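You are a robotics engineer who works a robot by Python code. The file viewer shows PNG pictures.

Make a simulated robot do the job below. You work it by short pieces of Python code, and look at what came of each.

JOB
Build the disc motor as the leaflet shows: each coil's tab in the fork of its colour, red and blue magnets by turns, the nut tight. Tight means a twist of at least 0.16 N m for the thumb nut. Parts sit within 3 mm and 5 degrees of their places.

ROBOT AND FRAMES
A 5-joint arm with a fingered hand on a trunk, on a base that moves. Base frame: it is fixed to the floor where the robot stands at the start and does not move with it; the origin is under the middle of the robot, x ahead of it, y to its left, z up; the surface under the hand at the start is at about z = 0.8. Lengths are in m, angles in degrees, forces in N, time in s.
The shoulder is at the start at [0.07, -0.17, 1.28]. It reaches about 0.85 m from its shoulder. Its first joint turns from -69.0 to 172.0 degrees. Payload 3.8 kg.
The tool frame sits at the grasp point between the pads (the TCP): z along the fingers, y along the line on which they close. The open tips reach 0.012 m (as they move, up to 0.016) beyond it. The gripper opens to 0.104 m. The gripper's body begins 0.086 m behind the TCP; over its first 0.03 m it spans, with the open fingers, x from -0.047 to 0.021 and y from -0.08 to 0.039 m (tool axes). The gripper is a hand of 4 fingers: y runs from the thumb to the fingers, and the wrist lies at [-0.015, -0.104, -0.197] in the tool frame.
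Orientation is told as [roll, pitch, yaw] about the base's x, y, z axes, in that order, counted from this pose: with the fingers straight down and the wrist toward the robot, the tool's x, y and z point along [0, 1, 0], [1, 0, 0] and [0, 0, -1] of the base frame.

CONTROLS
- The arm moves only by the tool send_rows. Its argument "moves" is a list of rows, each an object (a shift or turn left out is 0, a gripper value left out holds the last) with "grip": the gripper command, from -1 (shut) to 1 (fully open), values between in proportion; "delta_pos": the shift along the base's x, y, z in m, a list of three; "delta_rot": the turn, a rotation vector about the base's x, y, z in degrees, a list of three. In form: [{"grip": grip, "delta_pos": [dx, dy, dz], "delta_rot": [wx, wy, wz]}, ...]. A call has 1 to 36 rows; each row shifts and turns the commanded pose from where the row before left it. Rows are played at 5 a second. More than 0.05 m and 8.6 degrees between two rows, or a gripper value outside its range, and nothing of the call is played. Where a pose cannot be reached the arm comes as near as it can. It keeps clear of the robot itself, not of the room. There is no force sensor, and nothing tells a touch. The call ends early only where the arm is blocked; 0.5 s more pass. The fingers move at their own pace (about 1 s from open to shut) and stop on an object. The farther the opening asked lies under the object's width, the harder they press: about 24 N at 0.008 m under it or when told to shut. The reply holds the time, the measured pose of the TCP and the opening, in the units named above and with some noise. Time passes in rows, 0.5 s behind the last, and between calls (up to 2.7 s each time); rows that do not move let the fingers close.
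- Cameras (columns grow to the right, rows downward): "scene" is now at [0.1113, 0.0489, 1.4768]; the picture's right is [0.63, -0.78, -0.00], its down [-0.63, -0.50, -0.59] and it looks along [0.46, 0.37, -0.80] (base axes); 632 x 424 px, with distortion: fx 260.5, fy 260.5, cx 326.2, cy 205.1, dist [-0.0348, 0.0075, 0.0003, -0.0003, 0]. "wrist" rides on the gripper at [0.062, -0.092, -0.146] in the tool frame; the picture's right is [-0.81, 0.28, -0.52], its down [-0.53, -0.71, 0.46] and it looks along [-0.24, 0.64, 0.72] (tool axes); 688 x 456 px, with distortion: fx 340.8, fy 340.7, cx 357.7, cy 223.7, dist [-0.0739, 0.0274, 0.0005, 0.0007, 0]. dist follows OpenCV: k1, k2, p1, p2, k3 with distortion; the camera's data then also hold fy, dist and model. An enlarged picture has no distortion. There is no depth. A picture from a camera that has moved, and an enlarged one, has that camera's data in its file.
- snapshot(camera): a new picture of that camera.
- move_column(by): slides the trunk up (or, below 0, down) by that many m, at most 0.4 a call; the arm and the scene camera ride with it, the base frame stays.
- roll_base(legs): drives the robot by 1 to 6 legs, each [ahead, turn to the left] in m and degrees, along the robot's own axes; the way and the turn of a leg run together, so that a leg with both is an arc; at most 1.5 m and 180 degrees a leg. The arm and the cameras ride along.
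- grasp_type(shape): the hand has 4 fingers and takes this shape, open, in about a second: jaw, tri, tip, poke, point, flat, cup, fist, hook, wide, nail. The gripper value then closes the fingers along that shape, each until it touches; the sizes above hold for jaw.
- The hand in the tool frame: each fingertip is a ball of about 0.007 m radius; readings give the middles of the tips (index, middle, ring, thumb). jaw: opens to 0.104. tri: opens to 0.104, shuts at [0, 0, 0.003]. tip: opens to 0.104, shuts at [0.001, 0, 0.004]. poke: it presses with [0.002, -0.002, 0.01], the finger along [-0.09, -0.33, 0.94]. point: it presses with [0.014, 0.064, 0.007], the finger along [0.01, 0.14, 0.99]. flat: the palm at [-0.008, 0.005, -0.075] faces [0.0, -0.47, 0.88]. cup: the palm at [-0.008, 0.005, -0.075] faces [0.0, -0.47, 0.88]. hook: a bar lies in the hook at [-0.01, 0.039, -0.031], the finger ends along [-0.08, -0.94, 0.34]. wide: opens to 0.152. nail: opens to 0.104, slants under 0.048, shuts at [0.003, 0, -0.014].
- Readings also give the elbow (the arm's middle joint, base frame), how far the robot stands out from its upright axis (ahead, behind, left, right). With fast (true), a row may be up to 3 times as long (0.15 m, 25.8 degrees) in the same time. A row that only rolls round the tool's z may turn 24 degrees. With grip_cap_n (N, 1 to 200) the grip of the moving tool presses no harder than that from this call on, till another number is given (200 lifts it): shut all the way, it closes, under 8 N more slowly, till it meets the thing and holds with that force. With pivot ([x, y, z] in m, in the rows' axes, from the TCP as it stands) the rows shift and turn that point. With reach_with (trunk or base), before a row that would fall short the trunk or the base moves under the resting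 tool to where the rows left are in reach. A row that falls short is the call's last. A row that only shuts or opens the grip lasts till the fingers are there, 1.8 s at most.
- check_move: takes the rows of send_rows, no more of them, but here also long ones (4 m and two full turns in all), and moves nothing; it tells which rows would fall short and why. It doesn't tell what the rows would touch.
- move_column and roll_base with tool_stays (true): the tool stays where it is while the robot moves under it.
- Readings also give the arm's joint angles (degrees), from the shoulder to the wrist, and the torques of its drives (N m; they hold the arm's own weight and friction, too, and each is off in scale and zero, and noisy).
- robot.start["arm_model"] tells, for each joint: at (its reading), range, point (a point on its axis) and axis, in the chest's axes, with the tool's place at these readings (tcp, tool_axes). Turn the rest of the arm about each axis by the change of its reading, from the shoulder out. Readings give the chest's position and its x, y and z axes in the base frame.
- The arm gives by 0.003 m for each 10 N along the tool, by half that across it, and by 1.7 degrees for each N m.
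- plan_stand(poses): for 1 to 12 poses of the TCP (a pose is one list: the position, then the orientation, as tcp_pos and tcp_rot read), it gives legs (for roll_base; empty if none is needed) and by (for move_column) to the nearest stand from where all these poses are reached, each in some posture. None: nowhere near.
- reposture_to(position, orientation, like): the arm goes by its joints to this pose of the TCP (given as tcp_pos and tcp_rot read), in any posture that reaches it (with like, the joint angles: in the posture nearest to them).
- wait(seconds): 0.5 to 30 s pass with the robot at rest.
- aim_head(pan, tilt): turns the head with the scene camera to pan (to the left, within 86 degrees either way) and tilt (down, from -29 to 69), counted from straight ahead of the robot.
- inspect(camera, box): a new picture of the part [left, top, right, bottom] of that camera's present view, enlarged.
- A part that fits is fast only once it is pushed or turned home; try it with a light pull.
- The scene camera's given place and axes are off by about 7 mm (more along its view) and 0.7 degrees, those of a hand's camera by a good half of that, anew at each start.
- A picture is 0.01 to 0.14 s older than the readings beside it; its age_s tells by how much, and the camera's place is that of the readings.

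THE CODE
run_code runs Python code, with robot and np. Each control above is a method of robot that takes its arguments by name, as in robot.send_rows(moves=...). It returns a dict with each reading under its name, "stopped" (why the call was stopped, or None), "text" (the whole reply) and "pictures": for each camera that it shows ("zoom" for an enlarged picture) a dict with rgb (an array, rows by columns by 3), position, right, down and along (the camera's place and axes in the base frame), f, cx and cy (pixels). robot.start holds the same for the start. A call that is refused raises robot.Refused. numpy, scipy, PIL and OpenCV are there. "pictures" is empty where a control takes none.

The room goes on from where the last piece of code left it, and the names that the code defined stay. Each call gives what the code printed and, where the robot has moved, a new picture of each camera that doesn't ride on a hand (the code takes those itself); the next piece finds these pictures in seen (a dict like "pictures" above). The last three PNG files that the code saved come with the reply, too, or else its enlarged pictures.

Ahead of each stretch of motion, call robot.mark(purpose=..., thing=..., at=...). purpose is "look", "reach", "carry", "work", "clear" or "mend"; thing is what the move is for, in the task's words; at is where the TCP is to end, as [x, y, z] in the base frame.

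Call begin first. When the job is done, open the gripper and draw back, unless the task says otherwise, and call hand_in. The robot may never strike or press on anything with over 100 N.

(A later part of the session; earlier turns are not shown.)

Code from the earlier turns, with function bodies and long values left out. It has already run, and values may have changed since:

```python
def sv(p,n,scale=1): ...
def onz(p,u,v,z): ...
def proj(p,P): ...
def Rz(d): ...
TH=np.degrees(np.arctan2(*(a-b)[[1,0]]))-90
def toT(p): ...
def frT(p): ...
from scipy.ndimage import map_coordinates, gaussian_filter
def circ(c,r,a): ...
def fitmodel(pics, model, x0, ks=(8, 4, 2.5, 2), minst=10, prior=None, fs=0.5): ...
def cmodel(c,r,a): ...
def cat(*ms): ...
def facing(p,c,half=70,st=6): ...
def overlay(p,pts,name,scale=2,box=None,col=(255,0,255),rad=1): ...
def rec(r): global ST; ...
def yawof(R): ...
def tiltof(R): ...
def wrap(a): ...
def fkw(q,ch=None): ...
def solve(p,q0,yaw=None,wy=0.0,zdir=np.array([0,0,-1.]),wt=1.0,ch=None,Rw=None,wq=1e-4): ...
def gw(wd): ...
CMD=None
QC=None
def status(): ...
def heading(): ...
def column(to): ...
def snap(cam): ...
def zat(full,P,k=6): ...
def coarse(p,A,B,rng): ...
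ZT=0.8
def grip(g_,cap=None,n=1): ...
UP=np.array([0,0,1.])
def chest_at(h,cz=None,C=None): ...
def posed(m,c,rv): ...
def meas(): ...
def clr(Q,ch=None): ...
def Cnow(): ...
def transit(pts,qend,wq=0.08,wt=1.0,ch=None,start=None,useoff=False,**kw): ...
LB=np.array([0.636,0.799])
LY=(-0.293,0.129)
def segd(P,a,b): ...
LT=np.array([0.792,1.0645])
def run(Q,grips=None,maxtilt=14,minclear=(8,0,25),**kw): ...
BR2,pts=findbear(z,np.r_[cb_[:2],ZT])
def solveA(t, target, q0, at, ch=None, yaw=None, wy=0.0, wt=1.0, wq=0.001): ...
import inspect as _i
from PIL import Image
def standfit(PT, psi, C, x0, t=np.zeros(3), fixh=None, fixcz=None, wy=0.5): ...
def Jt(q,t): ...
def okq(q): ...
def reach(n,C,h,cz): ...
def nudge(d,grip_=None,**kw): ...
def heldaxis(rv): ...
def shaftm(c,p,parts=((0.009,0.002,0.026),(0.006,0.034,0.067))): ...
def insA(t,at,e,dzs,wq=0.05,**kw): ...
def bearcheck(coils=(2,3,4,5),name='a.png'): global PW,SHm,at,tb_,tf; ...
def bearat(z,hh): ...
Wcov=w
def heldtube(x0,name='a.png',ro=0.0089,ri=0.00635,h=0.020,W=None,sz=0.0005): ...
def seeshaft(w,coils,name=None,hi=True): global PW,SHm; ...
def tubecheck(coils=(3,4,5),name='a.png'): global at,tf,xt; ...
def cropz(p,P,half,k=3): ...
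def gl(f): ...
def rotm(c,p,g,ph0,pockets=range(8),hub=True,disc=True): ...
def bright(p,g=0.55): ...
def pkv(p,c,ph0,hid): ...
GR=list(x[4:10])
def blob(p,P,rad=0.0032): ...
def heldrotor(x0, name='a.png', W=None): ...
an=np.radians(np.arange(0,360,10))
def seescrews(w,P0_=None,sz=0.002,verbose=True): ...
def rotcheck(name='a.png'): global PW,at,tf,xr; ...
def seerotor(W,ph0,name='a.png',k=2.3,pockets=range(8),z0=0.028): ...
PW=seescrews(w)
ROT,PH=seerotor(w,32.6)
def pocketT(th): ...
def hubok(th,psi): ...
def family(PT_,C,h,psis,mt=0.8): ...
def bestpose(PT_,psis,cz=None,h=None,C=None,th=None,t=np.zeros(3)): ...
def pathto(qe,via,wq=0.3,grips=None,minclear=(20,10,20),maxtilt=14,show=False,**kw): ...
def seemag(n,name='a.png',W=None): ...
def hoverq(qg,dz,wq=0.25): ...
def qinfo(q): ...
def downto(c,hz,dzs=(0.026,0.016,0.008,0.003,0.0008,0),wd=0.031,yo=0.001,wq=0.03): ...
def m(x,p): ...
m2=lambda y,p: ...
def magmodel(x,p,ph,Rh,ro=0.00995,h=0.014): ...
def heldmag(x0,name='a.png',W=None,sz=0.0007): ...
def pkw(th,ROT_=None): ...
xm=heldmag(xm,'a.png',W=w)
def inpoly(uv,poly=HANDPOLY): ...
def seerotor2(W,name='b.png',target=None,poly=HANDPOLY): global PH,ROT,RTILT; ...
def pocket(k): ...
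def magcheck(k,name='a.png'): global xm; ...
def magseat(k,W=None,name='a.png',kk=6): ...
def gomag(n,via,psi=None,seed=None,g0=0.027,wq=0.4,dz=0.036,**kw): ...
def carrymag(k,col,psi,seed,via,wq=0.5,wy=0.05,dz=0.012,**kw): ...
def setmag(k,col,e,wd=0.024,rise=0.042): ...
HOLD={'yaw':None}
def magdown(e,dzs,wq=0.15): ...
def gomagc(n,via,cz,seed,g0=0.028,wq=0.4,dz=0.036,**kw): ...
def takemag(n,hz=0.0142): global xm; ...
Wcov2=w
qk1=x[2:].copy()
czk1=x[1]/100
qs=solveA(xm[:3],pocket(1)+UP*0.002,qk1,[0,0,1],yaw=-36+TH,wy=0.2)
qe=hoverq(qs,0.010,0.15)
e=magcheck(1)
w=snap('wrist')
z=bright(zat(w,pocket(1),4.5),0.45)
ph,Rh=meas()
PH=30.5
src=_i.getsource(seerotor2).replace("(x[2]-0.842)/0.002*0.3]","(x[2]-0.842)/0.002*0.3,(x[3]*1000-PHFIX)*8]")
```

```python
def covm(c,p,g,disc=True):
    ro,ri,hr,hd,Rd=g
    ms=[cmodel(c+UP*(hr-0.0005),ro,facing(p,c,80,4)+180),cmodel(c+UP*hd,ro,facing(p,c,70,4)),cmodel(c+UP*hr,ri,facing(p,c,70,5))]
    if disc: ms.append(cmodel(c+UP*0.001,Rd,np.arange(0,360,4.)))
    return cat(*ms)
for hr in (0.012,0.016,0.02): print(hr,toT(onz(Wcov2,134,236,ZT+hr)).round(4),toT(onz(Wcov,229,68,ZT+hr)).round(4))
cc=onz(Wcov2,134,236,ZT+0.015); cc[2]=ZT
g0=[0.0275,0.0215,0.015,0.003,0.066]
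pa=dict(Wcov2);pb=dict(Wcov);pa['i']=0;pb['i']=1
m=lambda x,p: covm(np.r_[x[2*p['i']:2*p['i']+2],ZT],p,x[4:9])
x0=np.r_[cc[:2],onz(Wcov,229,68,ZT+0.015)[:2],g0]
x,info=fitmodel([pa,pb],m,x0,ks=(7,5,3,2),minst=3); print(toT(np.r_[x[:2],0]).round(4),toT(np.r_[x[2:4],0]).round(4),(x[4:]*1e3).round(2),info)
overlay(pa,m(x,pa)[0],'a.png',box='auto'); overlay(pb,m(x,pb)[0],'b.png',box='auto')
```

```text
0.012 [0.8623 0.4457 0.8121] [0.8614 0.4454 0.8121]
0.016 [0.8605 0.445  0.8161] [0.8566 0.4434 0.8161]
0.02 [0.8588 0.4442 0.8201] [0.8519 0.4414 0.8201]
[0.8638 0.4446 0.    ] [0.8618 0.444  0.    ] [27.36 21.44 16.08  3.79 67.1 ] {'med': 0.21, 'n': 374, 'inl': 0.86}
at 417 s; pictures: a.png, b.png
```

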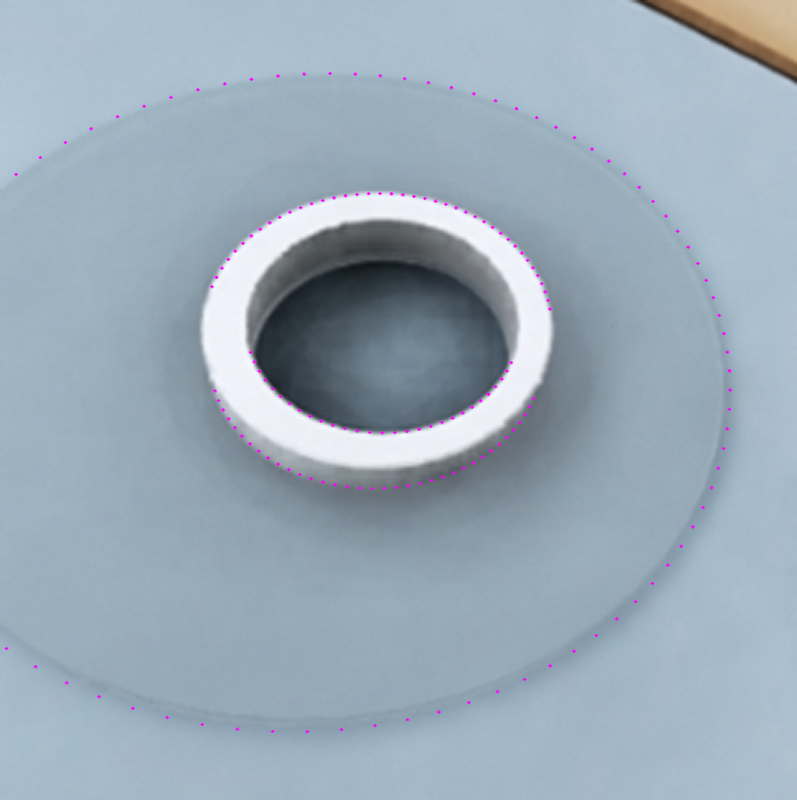

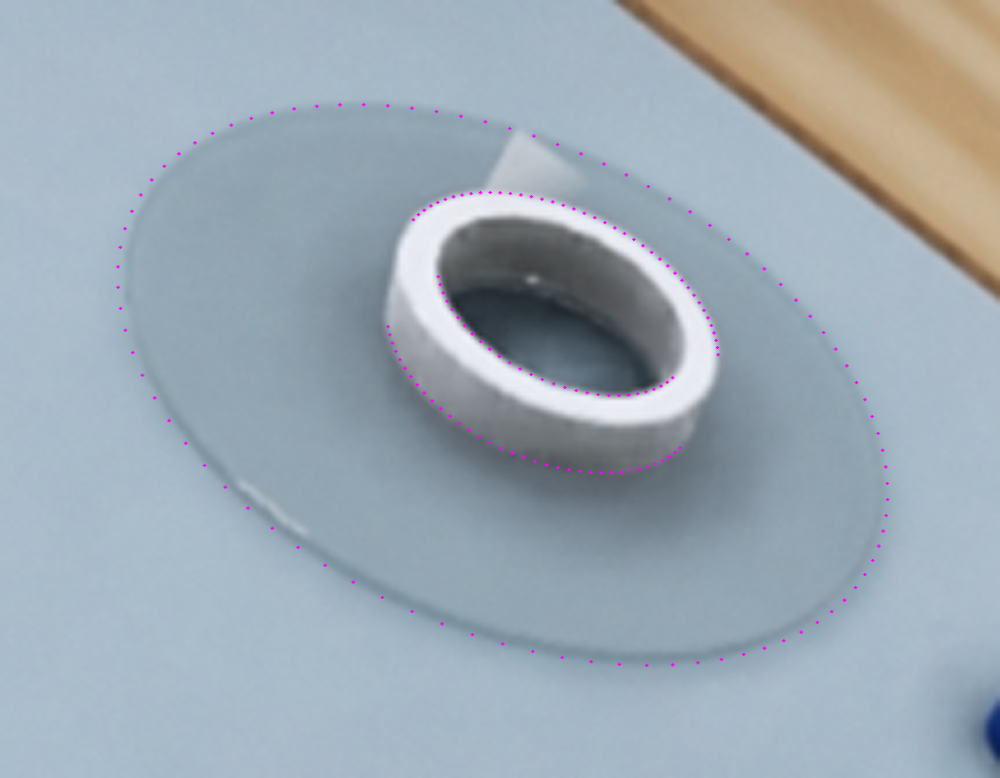

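```python
GC=list(x[4:9]); COV=frT(np.array([0.863,0.4445,ZT]))
for cz in (1.23,1.25,1.27):
    ch=chest_at(heading(),cz); qg=solve(COV+UP*0.0165,[55,22,35,-60,28],ch=ch); p,R=fkw(qg,ch); print(cz,qg.round(1),'yaw %.0f tilt %.1f'%(yawof(R)-TH,tiltof(R)),clr([qg],ch))
czc=1.25; ch=chest_at(heading(),czc); qg=solve(COV+UP*0.0165,[55,22,35,-60,28],ch=ch); assert qg[2]>20 and tiltof(fkw(qg,ch)[1])<0.5
qpre=solve(COV+UP*0.055,qg,ch=ch,wq=0.03)
print([clr([qpre],chest_at(heading(),c_)) for c_ in (1.343,1.3,czc)])
robot.mark(purpose="reach",thing="clear cover",at=[float(v) for v in COV+UP*0.0165])
pathto(qpre,[(0.58,0.23,0.935),(0.74,0.36,0.955)],wq=0.4,grips=(0.028,0.072),minclear=(25,10,20))
s=snap('scene'); z=zat(s,ROT+UP*0.02,6); sv(bright(z,0.7),'b.png',1.6); Smag=s; Zmag=z
column(czc)
w=snap('wrist'); z=zat(w,COV+UP*0.008,2.6); sv(z,'a.png',1.3)
```

```text
1.23 [ 47.4  24.2  40.1 -56.3  27.4] yaw 6 tilt 0.0 [217. 180.  33.]
1.25 [ 48.4  23.7  34.2 -51.   26.3] yaw 7 tilt 0.0 [221. 199.  33.]
1.27 [ 50.8  23.2  25.5 -44.2  24.4] yaw 8 tilt 0.0 [226. 225.  33.]
[array([249., 259., 164.]), array([237., 226., 121.]), array([224., 190.,  71.])]
rows 17 clear [108.  34. 121.] max tilt 5.2
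t=420.4 T [0.8638 0.4448 0.9486] yaw 5.1 tilt 0.07 err mm [0.86 0.21 0.57] deg [ 0.06 -0.03  0.08] w 0.0738 q [ 47.   24.6  44.5 -60.6  28.1] cz 1.343 tq [16.61  7.11  5.67  0.75  0.08] stopped None
cz [-0.0536, 0.2745, 1.2512] None t 422.1
at 422 s; pictures: scene, b.png, a.png
```

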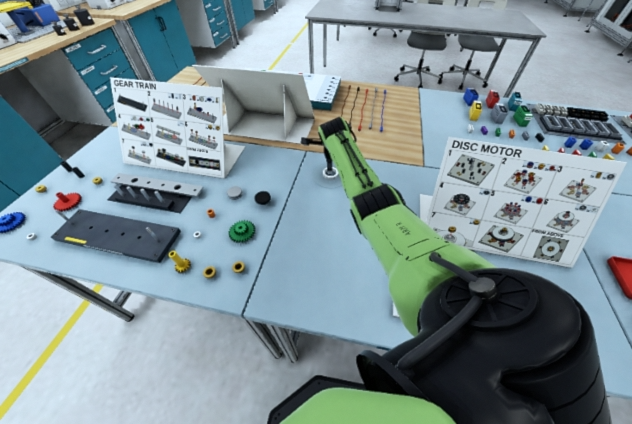

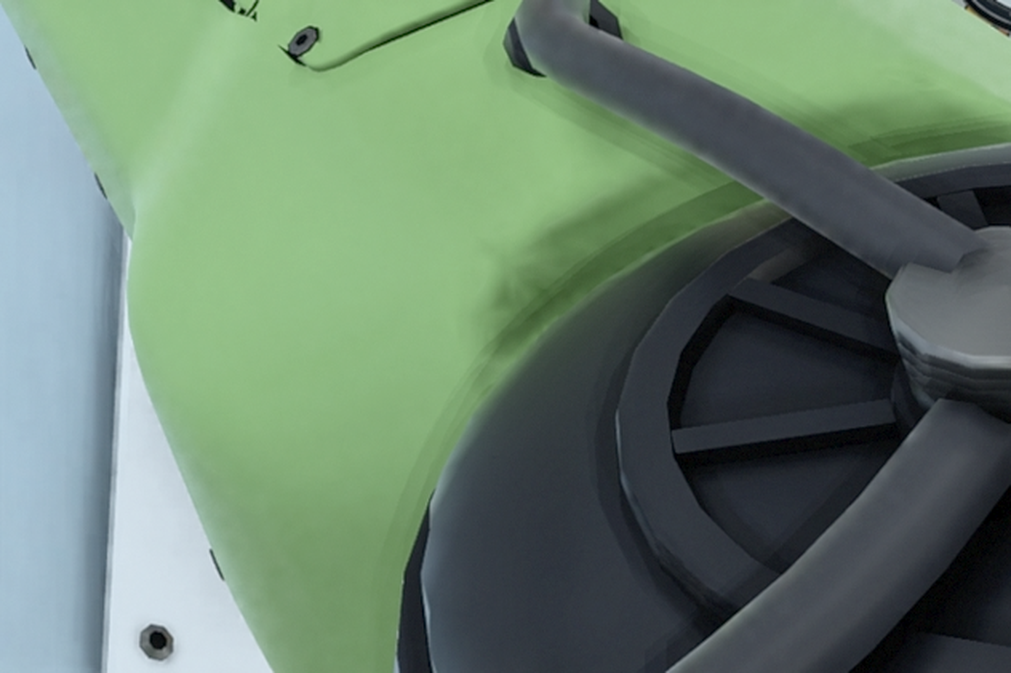

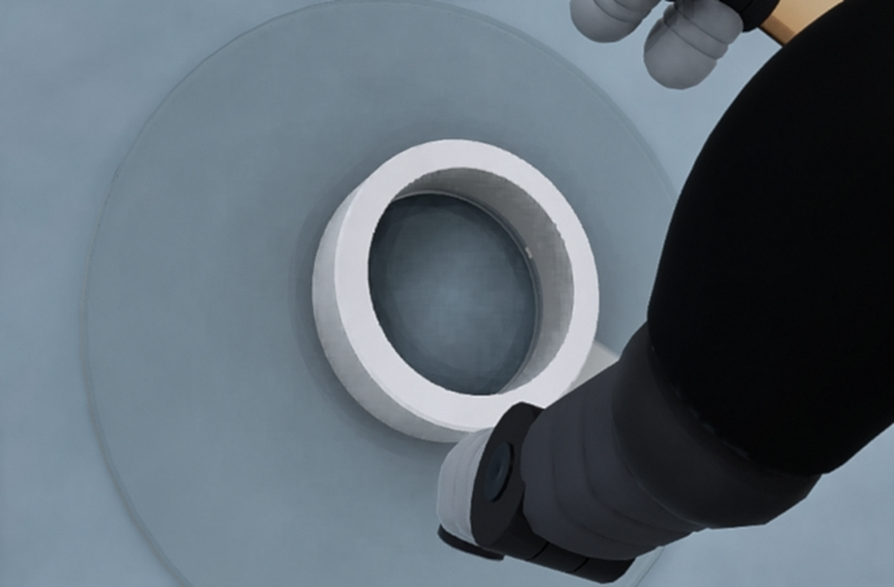

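```python
def covm2(c,p,g,disc=True):
    ro,ri,hr,hd,Rd=g
    ms=[cmodel(c+UP*(hr-0.0003),ro,facing(p,c,80,4)+180),cmodel(c+UP*hd,ro,facing(p,c,70,4)),cmodel(c+UP*hr,ri,np.arange(0,360,5.))]
    if disc: ms.append(cmodel(c+UP*0.0003,Rd,facing(p,c,70,4)))
    return cat(*ms)
m=lambda x,p: covm2(np.r_[x[:2],ZT],p,x[2:7])
d,_=coarse(z,*m(np.r_[COV[:2],GC],z),20); c1=onz(z,*(proj(z,COV+UP*0.015)+d),ZT+0.015)
x,info=fitmodel(z,m,[*c1[:2],*GC],ks=(6,4,2),minst=3); print(toT(np.r_[x[:2],0]).round(4),(x[2:]*1e3).round(2),info)
overlay(z,m(x,z)[0],'b.png',1.3); GC=list(x[2:7]); COV=np.r_[x[:2],ZT]
```

```text
[0.8633 0.4439 0.    ] [27.23 21.32 15.88  3.58 65.69] {'med': 0.09, 'n': 171, 'inl': 0.97}
at 422 s; pictures: b.png
```

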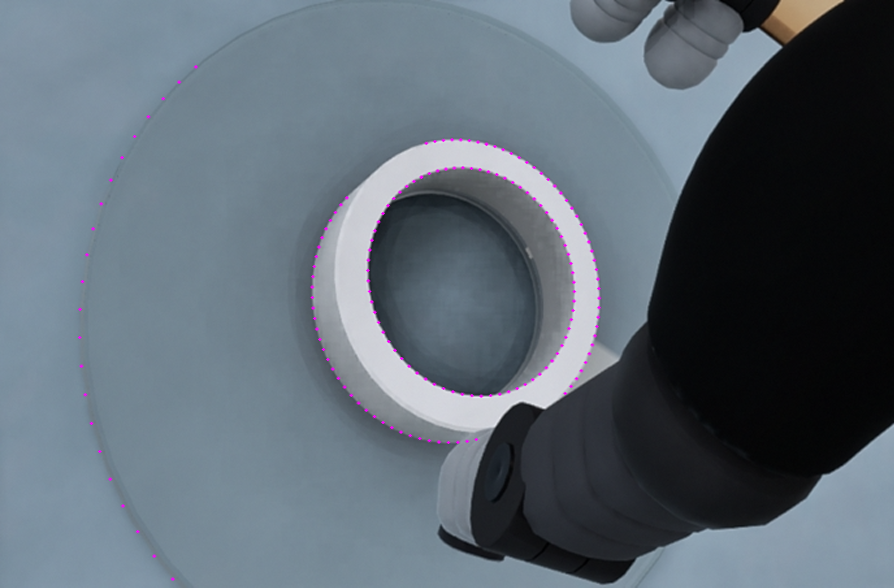

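```python
def heldcover(x0,name='a.png',W=None,sz=0.002):
    W=W or snap('wrist'); ph,Rh=meas(); z=zat(W,ph+Rh@np.array([0.004,-0.004,0.006]),2.8); x0=np.array(x0,float)
    def full(x,p):
        c=ph+Rh@x[:3]; A,B=covm2(c,p,GC,disc=False); return posed((A-c,B-c),c,x[3:5]*30)
    k=lambda x: (lambda uv,t:~inpoly(uv,HP2)&~((t[:,1]>0.018)&(np.abs(t[:,0])<0.017)&(np.hypot(t[:,0],t[:,1])>0.024)))(proj(W,full(x,z)[0]),(full(x,z)[0]-ph)@Rh)
    keep=k(x0); m=lambda x,p: tuple(v[keep] for v in full(x,p))
    d,_=coarse(z,*m(x0,z),16); top=ph+Rh@x0[:3]+UP*0.015; x0[:3]=Rh.T@(onz(z,*(proj(z,top)+d),top[2])-UP*0.015-ph); keep=k(x0)
    x,info=fitmodel(z,m,x0,ks=(7,4,2),minst=4,prior=lambda x:np.array([(x[2]-x0[2])/sz]))
    print('cover foot',(x[:3]*1e3).round(2),'tilt',toT(np.r_[np.degrees(x[3:5]*30),0]).round(2)[:2],info)
    if name: overlay(z,m(x,z)[0],name,1.3)
    return x
HP2=np.array([(688,215),(600,175),(470,132),(435,145),(405,240),(385,275),(374,318),(335,328),(312,345),(318,385),(380,395),(420,380),(500,335),(520,380),(600,456),(688,456)])
downto(COV,0.0165,dzs=(0.028,0.017,0.009,0.003,0.0008,0),wd=0.064,yo=0.0013)
xc=heldcover([0,-0.0013,0.0165,0,0]); print(ST['tcp_pos'],ST['fingertips'])
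```

```text
[ 48.7  23.7  33.7 -50.8  26.1] [0.864 0.445 0.818] yaw 7 tilt 0.0
t=423.6 T [0.8633 0.4455 0.817 ] yaw 6.8 tilt 0.30 err mm [-0.98  1.   -1.07] deg [ 0.17  0.23 -0.23] w 0.065 q [ 48.8  23.6  33.4 -50.8  26.4] cz 1.2512 tq [16.22  5.74  6.03  0.66  0.12] stopped None
cover foot [-0.3  -0.81 15.86] tilt [ 0.09 -0.07] {'med': 0.12, 'n': 67, 'inl': 1.0}
[0.6017, 0.7628, 0.8173] [[0.0097, 0.0384, 0.0039], [-0.0079, 0.0387, 0.0035], [-0.0252, -0.0073, -0.0548], [0.0001, -0.0392, 0.0032]]
at 424 s; pictures: scene, a.png
```

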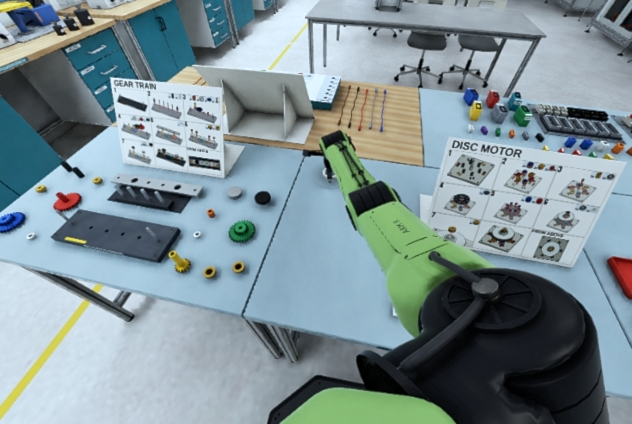

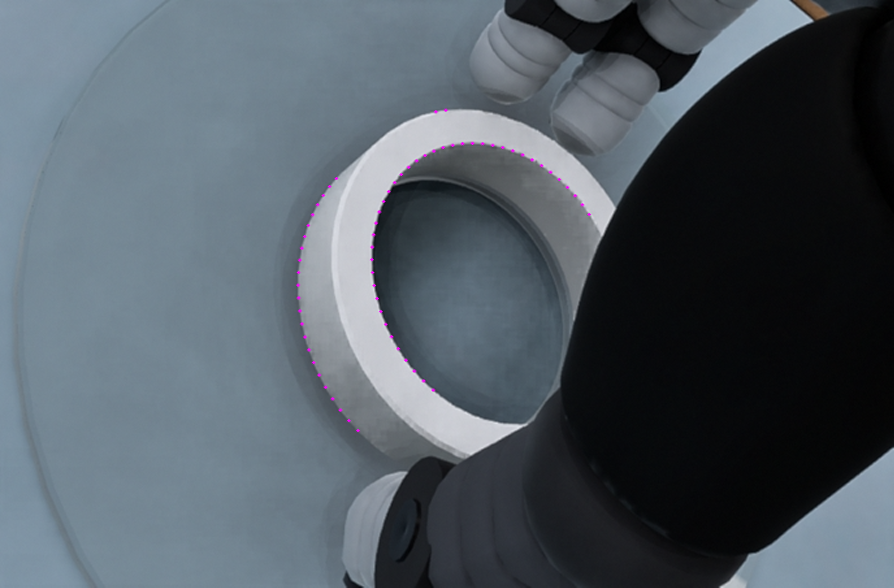

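```python
nudge([0,0,-0.0007],gw(0.058))
grip(-1,cap=7); xc=heldcover(xc,None)
robot.mark(purpose="carry",thing="clear cover",at=[float(v) for v in PW+UP*0.062])
C=Cnow();h=heading()
for psi in (-35,-45,-55,-65):
    x,e_,tl,dy=standfit(np.array([0.5048,0.102,0.8138+0.064+0.016]),psi,C,np.r_[h,142,-45,45,115,-85,125],fixh=h); print(psi,x.round(1),round(tl,2),round(dy,1))
column(ST['chest position'][2]+0.03); print(ST['fingertips']); xc=heldcover(xc,'a.png')
```

```text
t=424.7 T [0.8643 0.4457 0.8154] yaw 6.9 tilt 0.37 err mm [ 0.21  1.28 -2.17] deg [ 0.31  0.18 -0.15] w 0.0514 q [ 49.3  23.5  32.4 -50.   26. ] cz 1.2512 tq [15.82  5.36  4.9   0.63  0.04] stopped None
t=425.4 T [0.8651 0.446  0.8151] yaw 7.0 tilt 0.22 err mm [ 0.95  1.53 -2.46] deg [ 0.21 -0.06 -0.04] w 0.0494 q [ 49.1  23.6  32.6 -49.9  26. ] cz 1.2512 tq [15.31  6.12  4.65  0.36  0.08] stopped None
tips [[0.0088, 0.0322, 0.0047], [-0.0084, 0.0335, 0.0031], [0.0003, -0.0322, 0.0026]]
cover foot [-0.24  0.33 14.89] tilt [ 0.06 -0.14] {'med': 0.12, 'n': 69, 'inl': 1.0}
-35 [ 46.6 138.3 -52.4  55.  124.8 -81.4 123.9] 0.0 -0.0
-45 [ 46.6 140.6 -44.8  46.1 119.7 -86.3 121.8] 0.0 0.0
-55 [ 46.6 142.8 -38.7  40.1 114.2 -90.3 123.3] 0.0 0.0
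-65 [ 46.6 145.4 -33.   35.3 107.2 -92.8 126.4] 0.0 0.0
cz [-0.0546, 0.275, 1.2796] None t 426.5
[[0.0082, 0.0314, 0.0041], [-0.0076, 0.0315, 0.0042], [-0.0251, -0.0053, -0.0647], [0.0003, -0.0327, 0.0028]]
cover foot [-0.31 -0.28 15.15] tilt [-0.39  0.11] {'med': 0.14, 'n': 67, 'inl': 1.0}
at 426 s; pictures: scene, a.png
```

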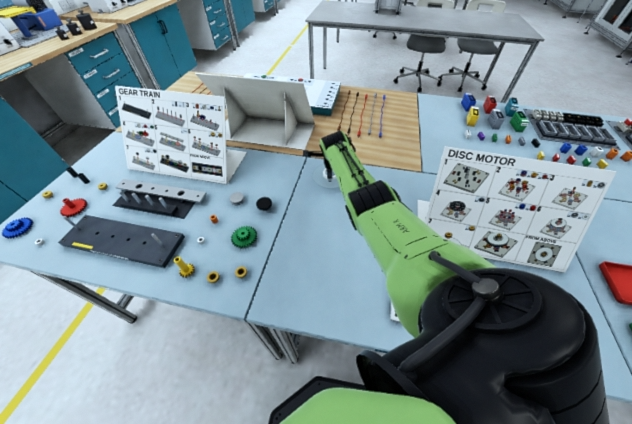

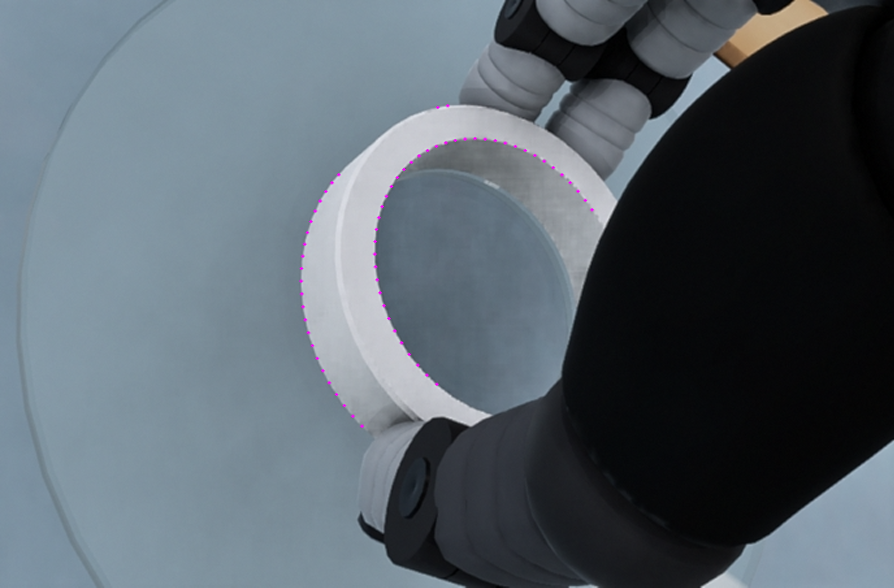

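```python
at=heldaxis(xc[3:5]*30); tf=xc[:3].copy(); SH=frT(np.array([0.5048,0.102,0.8138]))
x,e_,tl,dy=standfit(toT(SH+UP*0.100),-45,C,np.r_[h,144,-45,46,120,-86,122],t=tf,fixh=h); print(x.round(1),tl,dy)
column(x[1]/100)
qe=solveA(tf,SH+UP*0.100,x[2:],at*0.5+np.array([0,0,.5]),yaw=-45+TH,wy=0.2); print(qinfo(qe))
Q=transit([frT(np.array(v)) for v in [(0.70,0.33,0.99),(0.55,0.18,0.955)]],qe,wq=0.25,acc=0.008)
disc=np.vstack([np.c_[r*np.cos(an),r*np.sin(an),np.zeros(36)] for r in (0.067,0.05,0.03,0.01)])+tf
ov=[];lf=[]
for q in Q:
    p,R=fkw(q); D=p+disc@R.T; near=np.linalg.norm((D-SH)[:,:2],axis=1)<0.03
    if near.any(): ov.append(D[near,2].min()-0.9005)
    DT=np.array([toT(v) for v in D]); lf.append(np.hypot(segd(DT[None][:,:,[0,2]],LB,LT)[0],np.maximum(0,DT[:,1]-LY[1])).min())
print('over tip',min(ov),'leaflet',min(lf),'tilt',max(tiltof(fkw(q)[1]) for q in Q),clr(Q),np.abs(np.diff(np.vstack([QC,Q]),axis=0)).max())
assert min(ov)>0.008 and min(lf)>0.03
run(Q,minclear=(30,5,20)); print(ST['fingertips'])
w=snap('wrist'); xc=heldcover(xc,None,W=w); PW=seescrews(w); ph,Rh=meas(); print('foot - plate',(toT(ph+Rh@xc[:3]-PW)*1e3).round(2))
Image.fromarray(bright(w,0.7)['rgb']).resize((1032,684),Image.BICUBIC).save('w.png'); sv(bright(zat(w,ROT+UP*0.015,2.3),0.7),'a.png',1.5)
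```

```text
[ 46.6 144.2 -44.7  46.1 119.6 -86.3 121.7] 8.031625119357194e-15 0.0
cz [-0.0525, 0.2751, 1.4421] None t 428.9
[-44.8  46.  119.7 -86.3 122.3] [0.505 0.102 0.929] yaw -45 tilt 0.2
over tip 0.013179482894499328 leaflet 0.0869285952139284 tilt 1.0447788053615341 [106.  25. 145.] 10.786321405583848
t=433.1 T [0.5038 0.1024 0.9311] yaw -45.6 tilt 0.43 err mm [-0.95  0.7   1.59] deg [ 0.03 -0.22 -0.11] w 0.0476 q [-44.7  46.  120.1 -86.8 122.3] cz 1.4425 tq [-1.34  7.87  3.56 -0.32  0.01] stopped None
[[0.0088, 0.0311, 0.0039], [-0.0076, 0.0315, 0.0042], [-0.026, -0.004, -0.0661], [0.0001, -0.0324, 0.0034]]
cover foot [-0.35 -0.11 15.6 ] tilt [-0.48  0.51] {'med': 0.14, 'n': 68, 'inl': 0.99}
screws [(np.int64(1), np.int64(1))] [0.5058 0.1028 0.8138] [-0.  0.]
foot - plate [ -2.29  -0.5  101.72]
at 433 s; pictures: scene, w.png, a.png
```

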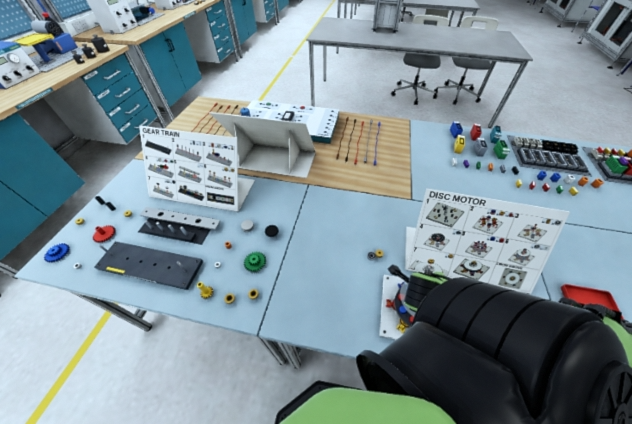

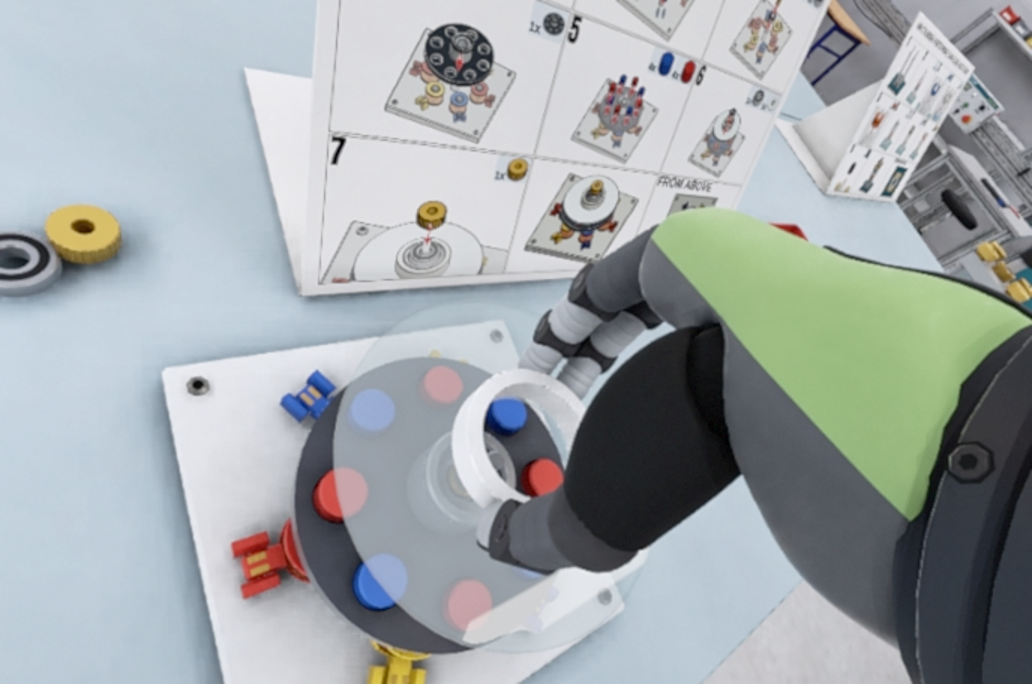

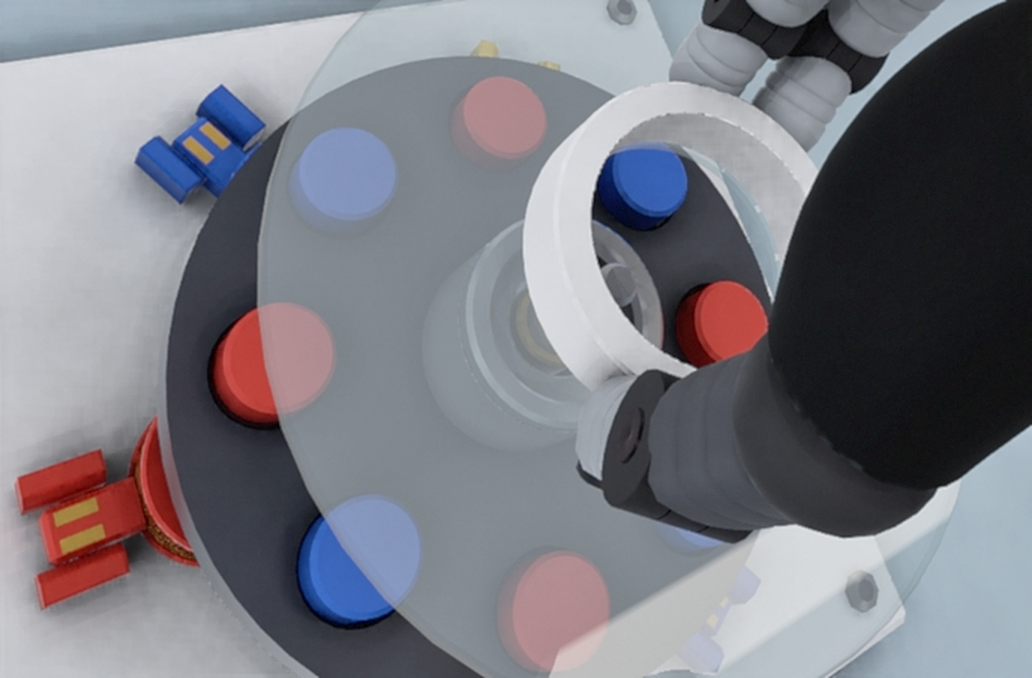

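```python
def seemags(W,ks,name='a.png',per=False):
    global ROT,PH
    z=zat(W,ROT+UP*0.015,2.2); im=z['rgb'].astype(float); zs=dict(z); zs['_sm']=np.dstack([gaussian_filter(np.minimum(np.abs(im[...,0]-im[...,2]),60),0.8)]*3)
    def one(c,p): return cat(cmodel(c+UP*0.017,0.00995,facing(p,c,88,8)+180))
    cen=lambda x,k: x[:3]+Rz(TH+x[3]*1000+45*k)@[0.05,0,0]
    def disc(x,p): return cmodel(x[:3]+UP*0.0007,GR[0],facing(p,x[:3],55,3))
    z['i']=1; zs['i']=0
    m=lambda x,p: disc(x,p) if p['i'] else cat(*[one(cen(x,k),p) for k in ks])
    x0=np.r_[PW[:2],0.842,PH/1000]
    x,info=fitmodel([zs,z],m,x0,ks=(8,5,3,2),minst=4,prior=lambda x:np.array([(x[2]-0.842)/0.001]))
    print('rotor',toT(x[:3]).round(4),'phase %.1f'%(x[3]*1000),info); ROT=x[:3].copy(); PH=x[3]*1000
    if per:
        for k in ks:
            c=cen(x,k); d=z['position']-c; d[2]=0; d/=np.linalg.norm(d); s_=np.cross(UP,d)
            y,i2=fitmodel(zs,lambda y,p:one(c+UP*y[0]+s_*y[1],p),[0,0],ks=(6,3,2),minst=4); print('  k',k,'higher by %.1f mm, aside %.1f'%(y[0]*1e3,y[1]*1e3),i2)
    if name: overlay(bright(z,0.7),np.vstack([m(x,zs)[0],m(x,z)[0]]),name,1.4)
seemags(w,[0,1,2,3,7,6,5],per=True)
print('foot - rotor',(toT(ph+Rh@xc[:3]-ROT)*1e3).round(2))
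```

```text
rotor [0.505  0.1031 0.8437] phase 30.9 {'med': 0.53, 'n': 182, 'inl': 0.68}
  k 0 higher by 0.1 mm, aside -0.2 {'med': 0.24, 'n': 23, 'inl': 1.0}
  k 1 higher by 0.1 mm, aside 0.3 {'med': 0.39, 'n': 23, 'inl': 0.91}
  k 2 higher by -0.3 mm, aside 0.0 {'med': 0.21, 'n': 23, 'inl': 1.0}
  k 3 higher by -0.3 mm, aside 0.3 {'med': 0.22, 'n': 23, 'inl': 0.91}
  k 7 higher by -1.5 mm, aside 0.7 {'med': 0.23, 'n': 23, 'inl': 0.87}
  k 6 higher by -0.0 mm, aside 0.1 {'med': 0.31, 'n': 23, 'inl': 0.7}
  k 5 higher by 0.3 mm, aside -0.1 {'med': 0.11, 'n': 17, 'inl': 0.94}
foot - rotor [-1.49 -0.8  71.84]
at 433 s; pictures: a.png
```

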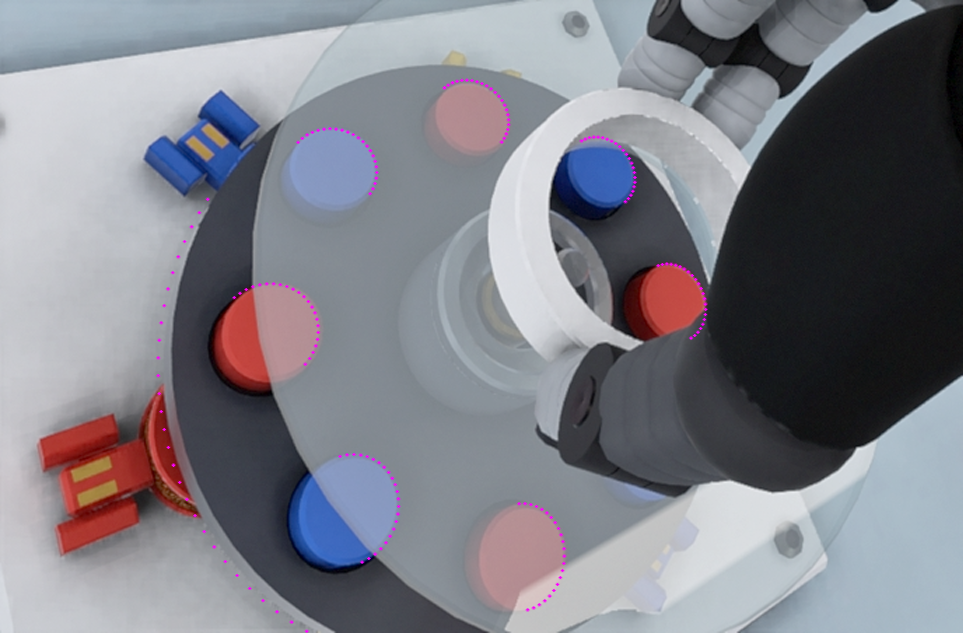

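```python
robot.mark(purpose="work",thing="clear cover",at=[float(v) for v in PW+UP*0.062])
column(ST['chest position'][2]-0.030); print(status())
def hubfit(W,name=None):
    # the hub's top rings seen through the cover's bore, and its foot seen through the disc
    z=bright(zat(W,ROT+UP*0.03,3.5),0.8); return z
def covcheck(name='a.png',ks=(0,1,2,3,7)):
    global xc,PW,at,tf
    w=snap('wrist'); xc=heldcover(xc,None,W=w); PW=seescrews(w); seemags(w,list(ks),None); ph,Rh=meas(); f=ph+Rh@xc[:3]
    at=heldaxis(xc[3:5]*30); tf=xc[:3].copy()
    print('foot - plate',(toT(f-PW)*1e3).round(2),'foot - rotor',(toT(f-ROT)*1e3).round(2))
    z=hubfit(w); A=np.arange(0,360,5.); overlay(z,np.vstack([circ(ROT+UP*0.0355,0.0207,A),circ(ROT+UP*0.010,0.0207,A),circ(np.r_[ROT[:2],ROT[2]+0.0585],0.003,A[::4])]),name,1.4)
    e=f-ROT; e[:2]=(e[:2]+(f-PW)[:2])/2; return e
e=covcheck()
```

```text
cz [-0.0556, 0.2748, 1.414] None t 434.2
t=434.2 T [0.5033 0.1021 0.9023] yaw -45.6 tilt 0.21 err mm [ 1.41 -1.81 -0.08] deg [ 0.08 -0.01 -0.06] w 0.0476 q [-44.7  45.9 120.  -86.8 122.1] cz 1.414 tq [-1.18  7.58  3.5  -0.21  0.06] stopped None
None
cover foot [-0.77 -0.1  15.63] tilt [-0.7   0.84] {'med': 0.12, 'n': 67, 'inl': 1.0}
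screws [(np.int64(1), np.int64(1)), (np.int64(-1), np.int64(-1))] [0.5052 0.1025 0.815 ] [-0.12  0.22  0.13 -0.28]
rotor [0.5049 0.1016 0.8416] phase 30.7 {'med': 0.81, 'n': 142, 'inl': 0.58}
foot - plate [-2.54 -0.74 71.57] foot - rotor [-2.2   0.13 44.99]
at 434 s; pictures: scene, a.png
```

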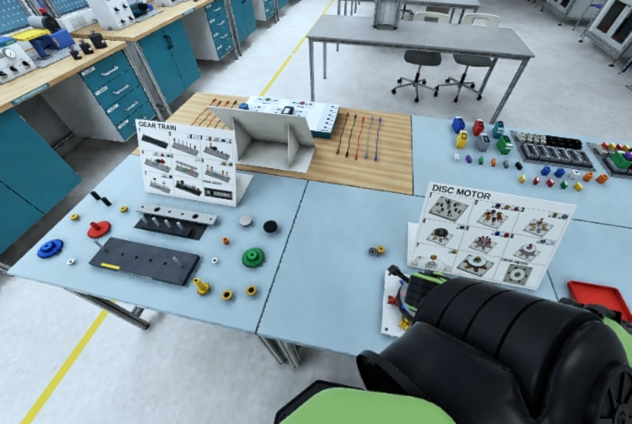

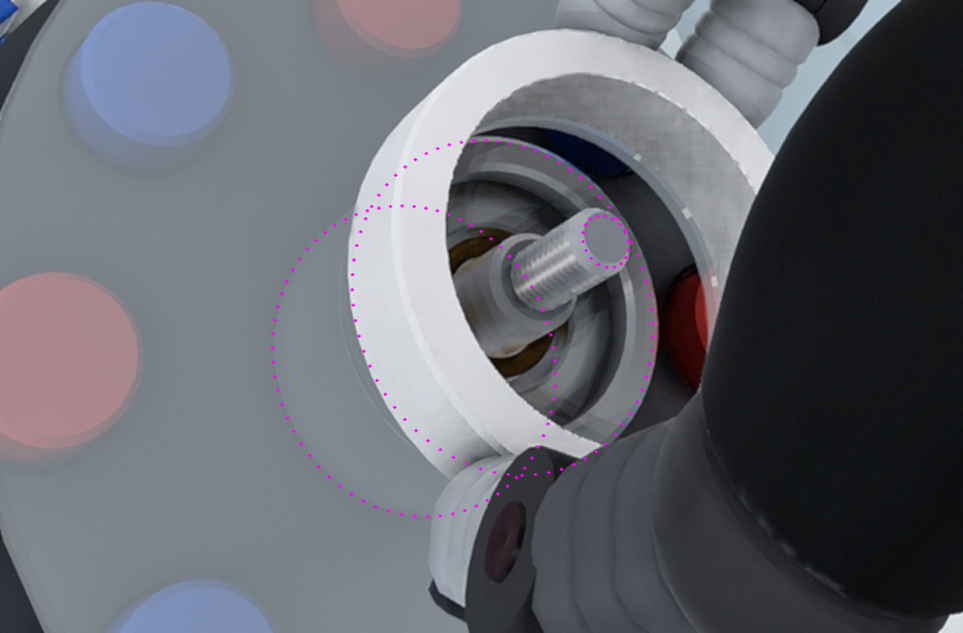

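```python
def covdown(e,dzs,f=0.7):
    a=at*f+np.array([0,0,1.0])*(1-f); seat=CMD[0]+CMD[1]@tf-e; Q=[];q=QC
    for dz in dzs:
        q=solveA(tf,seat+UP*dz,q,a,wq=0.1,yaw=yawof(CMD[1]),wy=0.05); Q.append(q)
    print(qinfo(Q[-1]),'cover tilt %.2f'%np.degrees(np.arccos(min(1,-(fkw(Q[-1])[1]@at)[2])))); run(Q,minclear=(30,-40,20))
covdown(e,[0.0425,0.040,0.039]); e=covcheck()
```

```text
[-43.1  44.4 118.4 -87.3 123.2] [0.504 0.104 0.896] yaw -49 tilt 0.9 cover tilt 0.41
t=435.3 T [0.506  0.1025 0.8956] yaw -48.2 tilt 0.96 err mm [ 1.81 -1.38 -0.61] deg [0.11 0.01 0.26] w 0.0473 q [-43.   44.4 118.3 -87.  123. ] cz 1.414 tq [-0.89  7.51  3.6  -0.19  0.01] stopped None
cover foot [-0.57 -0.16 15.48] tilt [-0.03  0.55] {'med': 0.12, 'n': 67, 'inl': 1.0}
screws [(np.int64(1), np.int64(1)), (np.int64(-1), np.int64(-1))] [0.5052 0.1021 0.8149] [ 0.03 -0.06 -0.04  0.09]
rotor [0.505  0.1011 0.8412] phase 30.9 {'med': 0.74, 'n': 139, 'inl': 0.59}
foot - plate [ 0.37  0.31 65.2 ] foot - rotor [ 0.64  1.38 38.87]
at 435 s; pictures: scene, a.png
```

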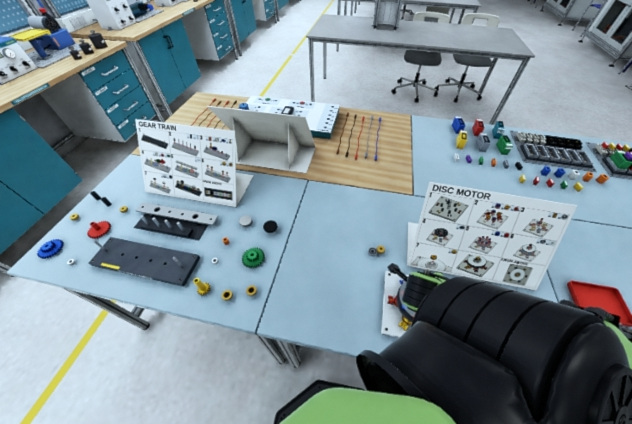

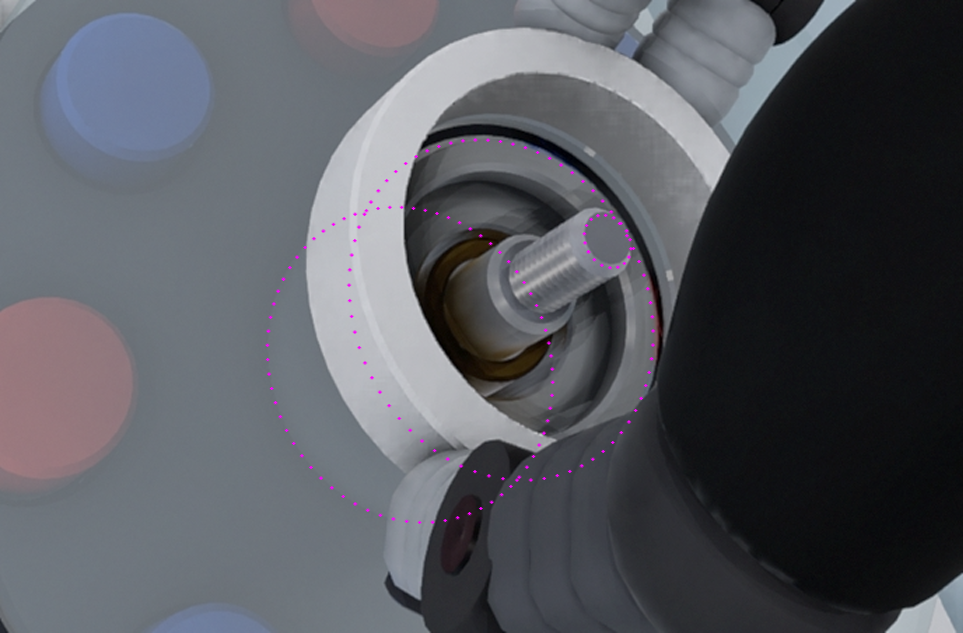

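```python
e=np.r_[frT(np.array([0.0004,0.0005,0]))[:2],0.038]
covdown(e,[0.036,0.0335,0.030]); print(ST['fingertips']); e=covcheck()
```

```text
[-40.8  42.1 116.4 -89.2 124.1] [0.504 0.103 0.888] yaw -53 tilt 0.9 cover tilt 0.47
t=436.2 T [0.5062 0.104  0.888 ] yaw -52.6 tilt 1.05 err mm [ 2.3   0.48 -0.16] deg [ 0.15 -0.04  0.12] w 0.0473 q [-40.7  42.1 116.4 -89.  123.9] cz 1.414 tq [-1.43  7.89  3.99 -0.39  0.12] stopped None
[[0.0088, 0.0311, 0.0039], [-0.0076, 0.0315, 0.0042], [-0.026, -0.004, -0.0661], [0.0001, -0.0324, 0.0034]]
cover foot [-0.59 -0.11 15.56] tilt [-0.06  0.35] {'med': 0.1, 'n': 68, 'inl': 1.0}
screws [(np.int64(1), np.int64(1)), (np.int64(1), np.int64(-1)), (np.int64(-1), np.int64(-1))] [0.5061 0.1036 0.815 ] [-0.13  0.36 -0.17  0.07  0.31 -0.56]
rotor [0.5057 0.1026 0.8415] phase 30.6 {'med': 0.6, 'n': 130, 'inl': 0.65}
foot - plate [-0.27  0.31 57.47] foot - rotor [ 0.18  1.32 30.92]
at 436 s; pictures: scene, a.png
```

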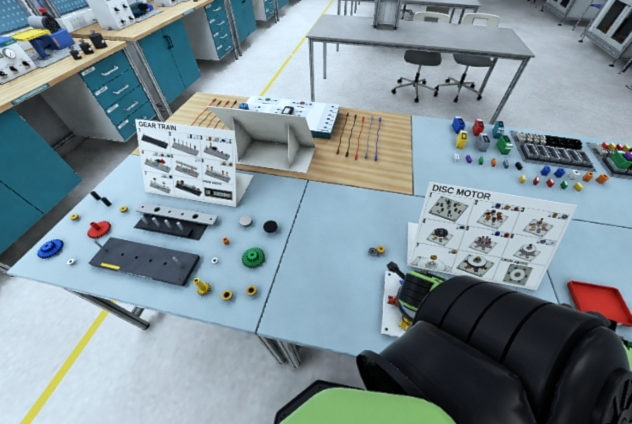

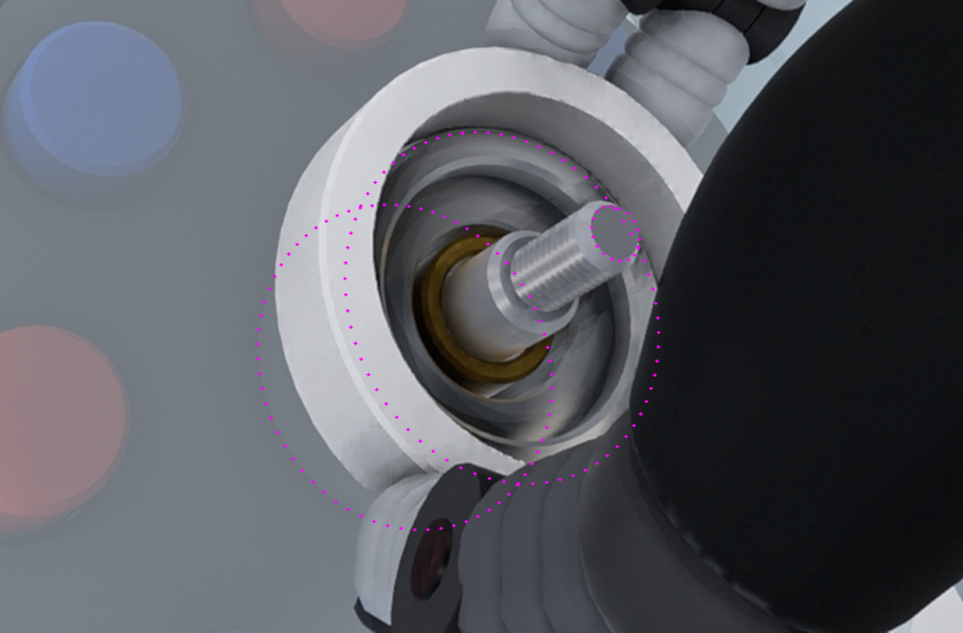

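```python
column(ST['chest position'][2]-0.0135); print(status(),ST['fingertips']); e=covcheck()
```

```text
cz [-0.0551, 0.2742, 1.3984] None t 436.9
t=436.9 T [0.5045 0.1044 0.8766] yaw -52.5 tilt 1.10 err mm [-0.8  -0.46 -0.13] deg [ 0.14  0.14 -0.01] w 0.048 q [-40.8  42.4 117.1 -89.7 124.1] cz 1.3984 tq [-1.77  5.3   2.66  0.33 -0.1 ] stopped None
None [[0.0082, 0.0314, 0.0035], [-0.0076, 0.0315, 0.0042], [-0.026, -0.004, -0.0661], [0.0001, -0.0324, 0.0034]]
cover foot [-0.51  0.27 14.36] tilt [-0.37  0.1 ] {'med': 0.1, 'n': 66, 'inl': 0.98}
screws [(np.int64(1), np.int64(1)), (np.int64(1), np.int64(-1)), (np.int64(-1), np.int64(-1))] [0.5047 0.1037 0.8137] [-0.   -0.13  0.19  0.04 -0.17  0.15]
rotor [0.5042 0.1027 0.8406] phase 30.9 {'med': 0.84, 'n': 125, 'inl': 0.54}
foot - plate [-0.24  0.3  48.47] foot - rotor [ 0.25  1.36 21.66]
at 437 s; pictures: scene, a.png
```

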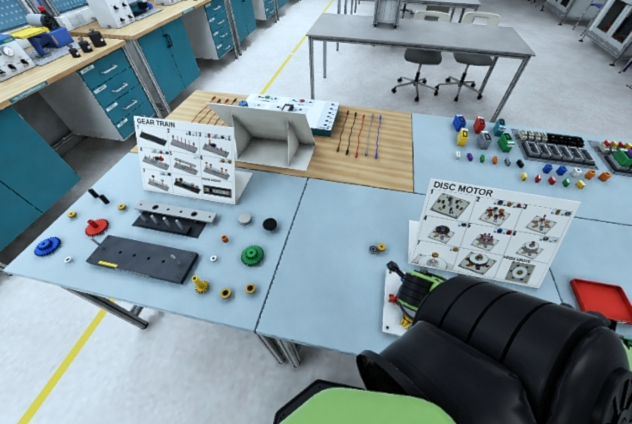

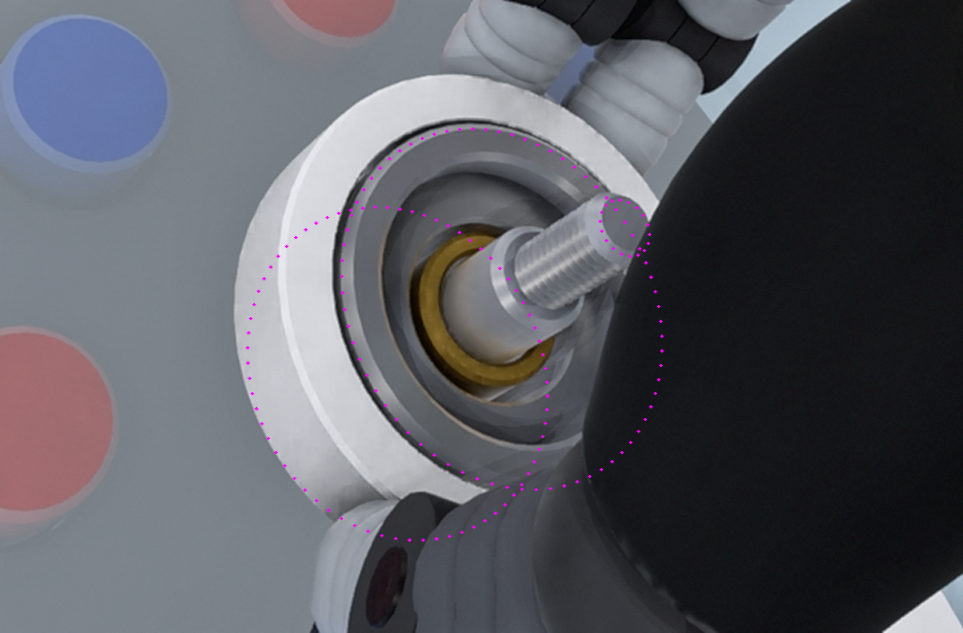

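```python
s=snap('scene'); w=snap('wrist'); sv(s,'s.png',2); sv(w,'w.png',1.6)
import glob,os
print(sorted(glob.glob('*.png')))
print(toT(BR2) if abs(BR2[0]-0.671)>0.01 else BR2, BR2)
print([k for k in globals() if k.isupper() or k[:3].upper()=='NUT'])
```

```text
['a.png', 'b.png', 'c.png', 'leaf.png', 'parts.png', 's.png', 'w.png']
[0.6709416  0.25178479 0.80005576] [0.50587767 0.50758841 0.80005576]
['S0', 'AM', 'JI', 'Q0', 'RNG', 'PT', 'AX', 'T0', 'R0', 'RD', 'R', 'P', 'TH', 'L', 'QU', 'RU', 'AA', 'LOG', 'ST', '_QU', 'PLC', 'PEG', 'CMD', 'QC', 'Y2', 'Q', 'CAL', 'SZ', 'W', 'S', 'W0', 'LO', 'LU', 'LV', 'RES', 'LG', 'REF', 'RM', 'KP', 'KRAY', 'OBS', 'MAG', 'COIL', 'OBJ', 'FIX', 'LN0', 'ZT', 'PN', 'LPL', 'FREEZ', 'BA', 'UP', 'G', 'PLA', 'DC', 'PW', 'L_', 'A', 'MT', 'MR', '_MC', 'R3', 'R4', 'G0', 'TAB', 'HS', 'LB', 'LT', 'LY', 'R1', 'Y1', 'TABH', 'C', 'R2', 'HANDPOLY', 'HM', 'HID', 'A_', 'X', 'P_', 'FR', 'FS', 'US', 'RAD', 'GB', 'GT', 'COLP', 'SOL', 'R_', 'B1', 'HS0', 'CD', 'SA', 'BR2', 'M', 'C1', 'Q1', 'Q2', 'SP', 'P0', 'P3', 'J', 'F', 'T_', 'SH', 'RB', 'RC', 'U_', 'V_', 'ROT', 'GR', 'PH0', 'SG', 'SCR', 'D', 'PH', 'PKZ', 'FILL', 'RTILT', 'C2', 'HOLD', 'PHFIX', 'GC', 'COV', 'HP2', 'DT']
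at 437 s; pictures: s.png, w.png
```

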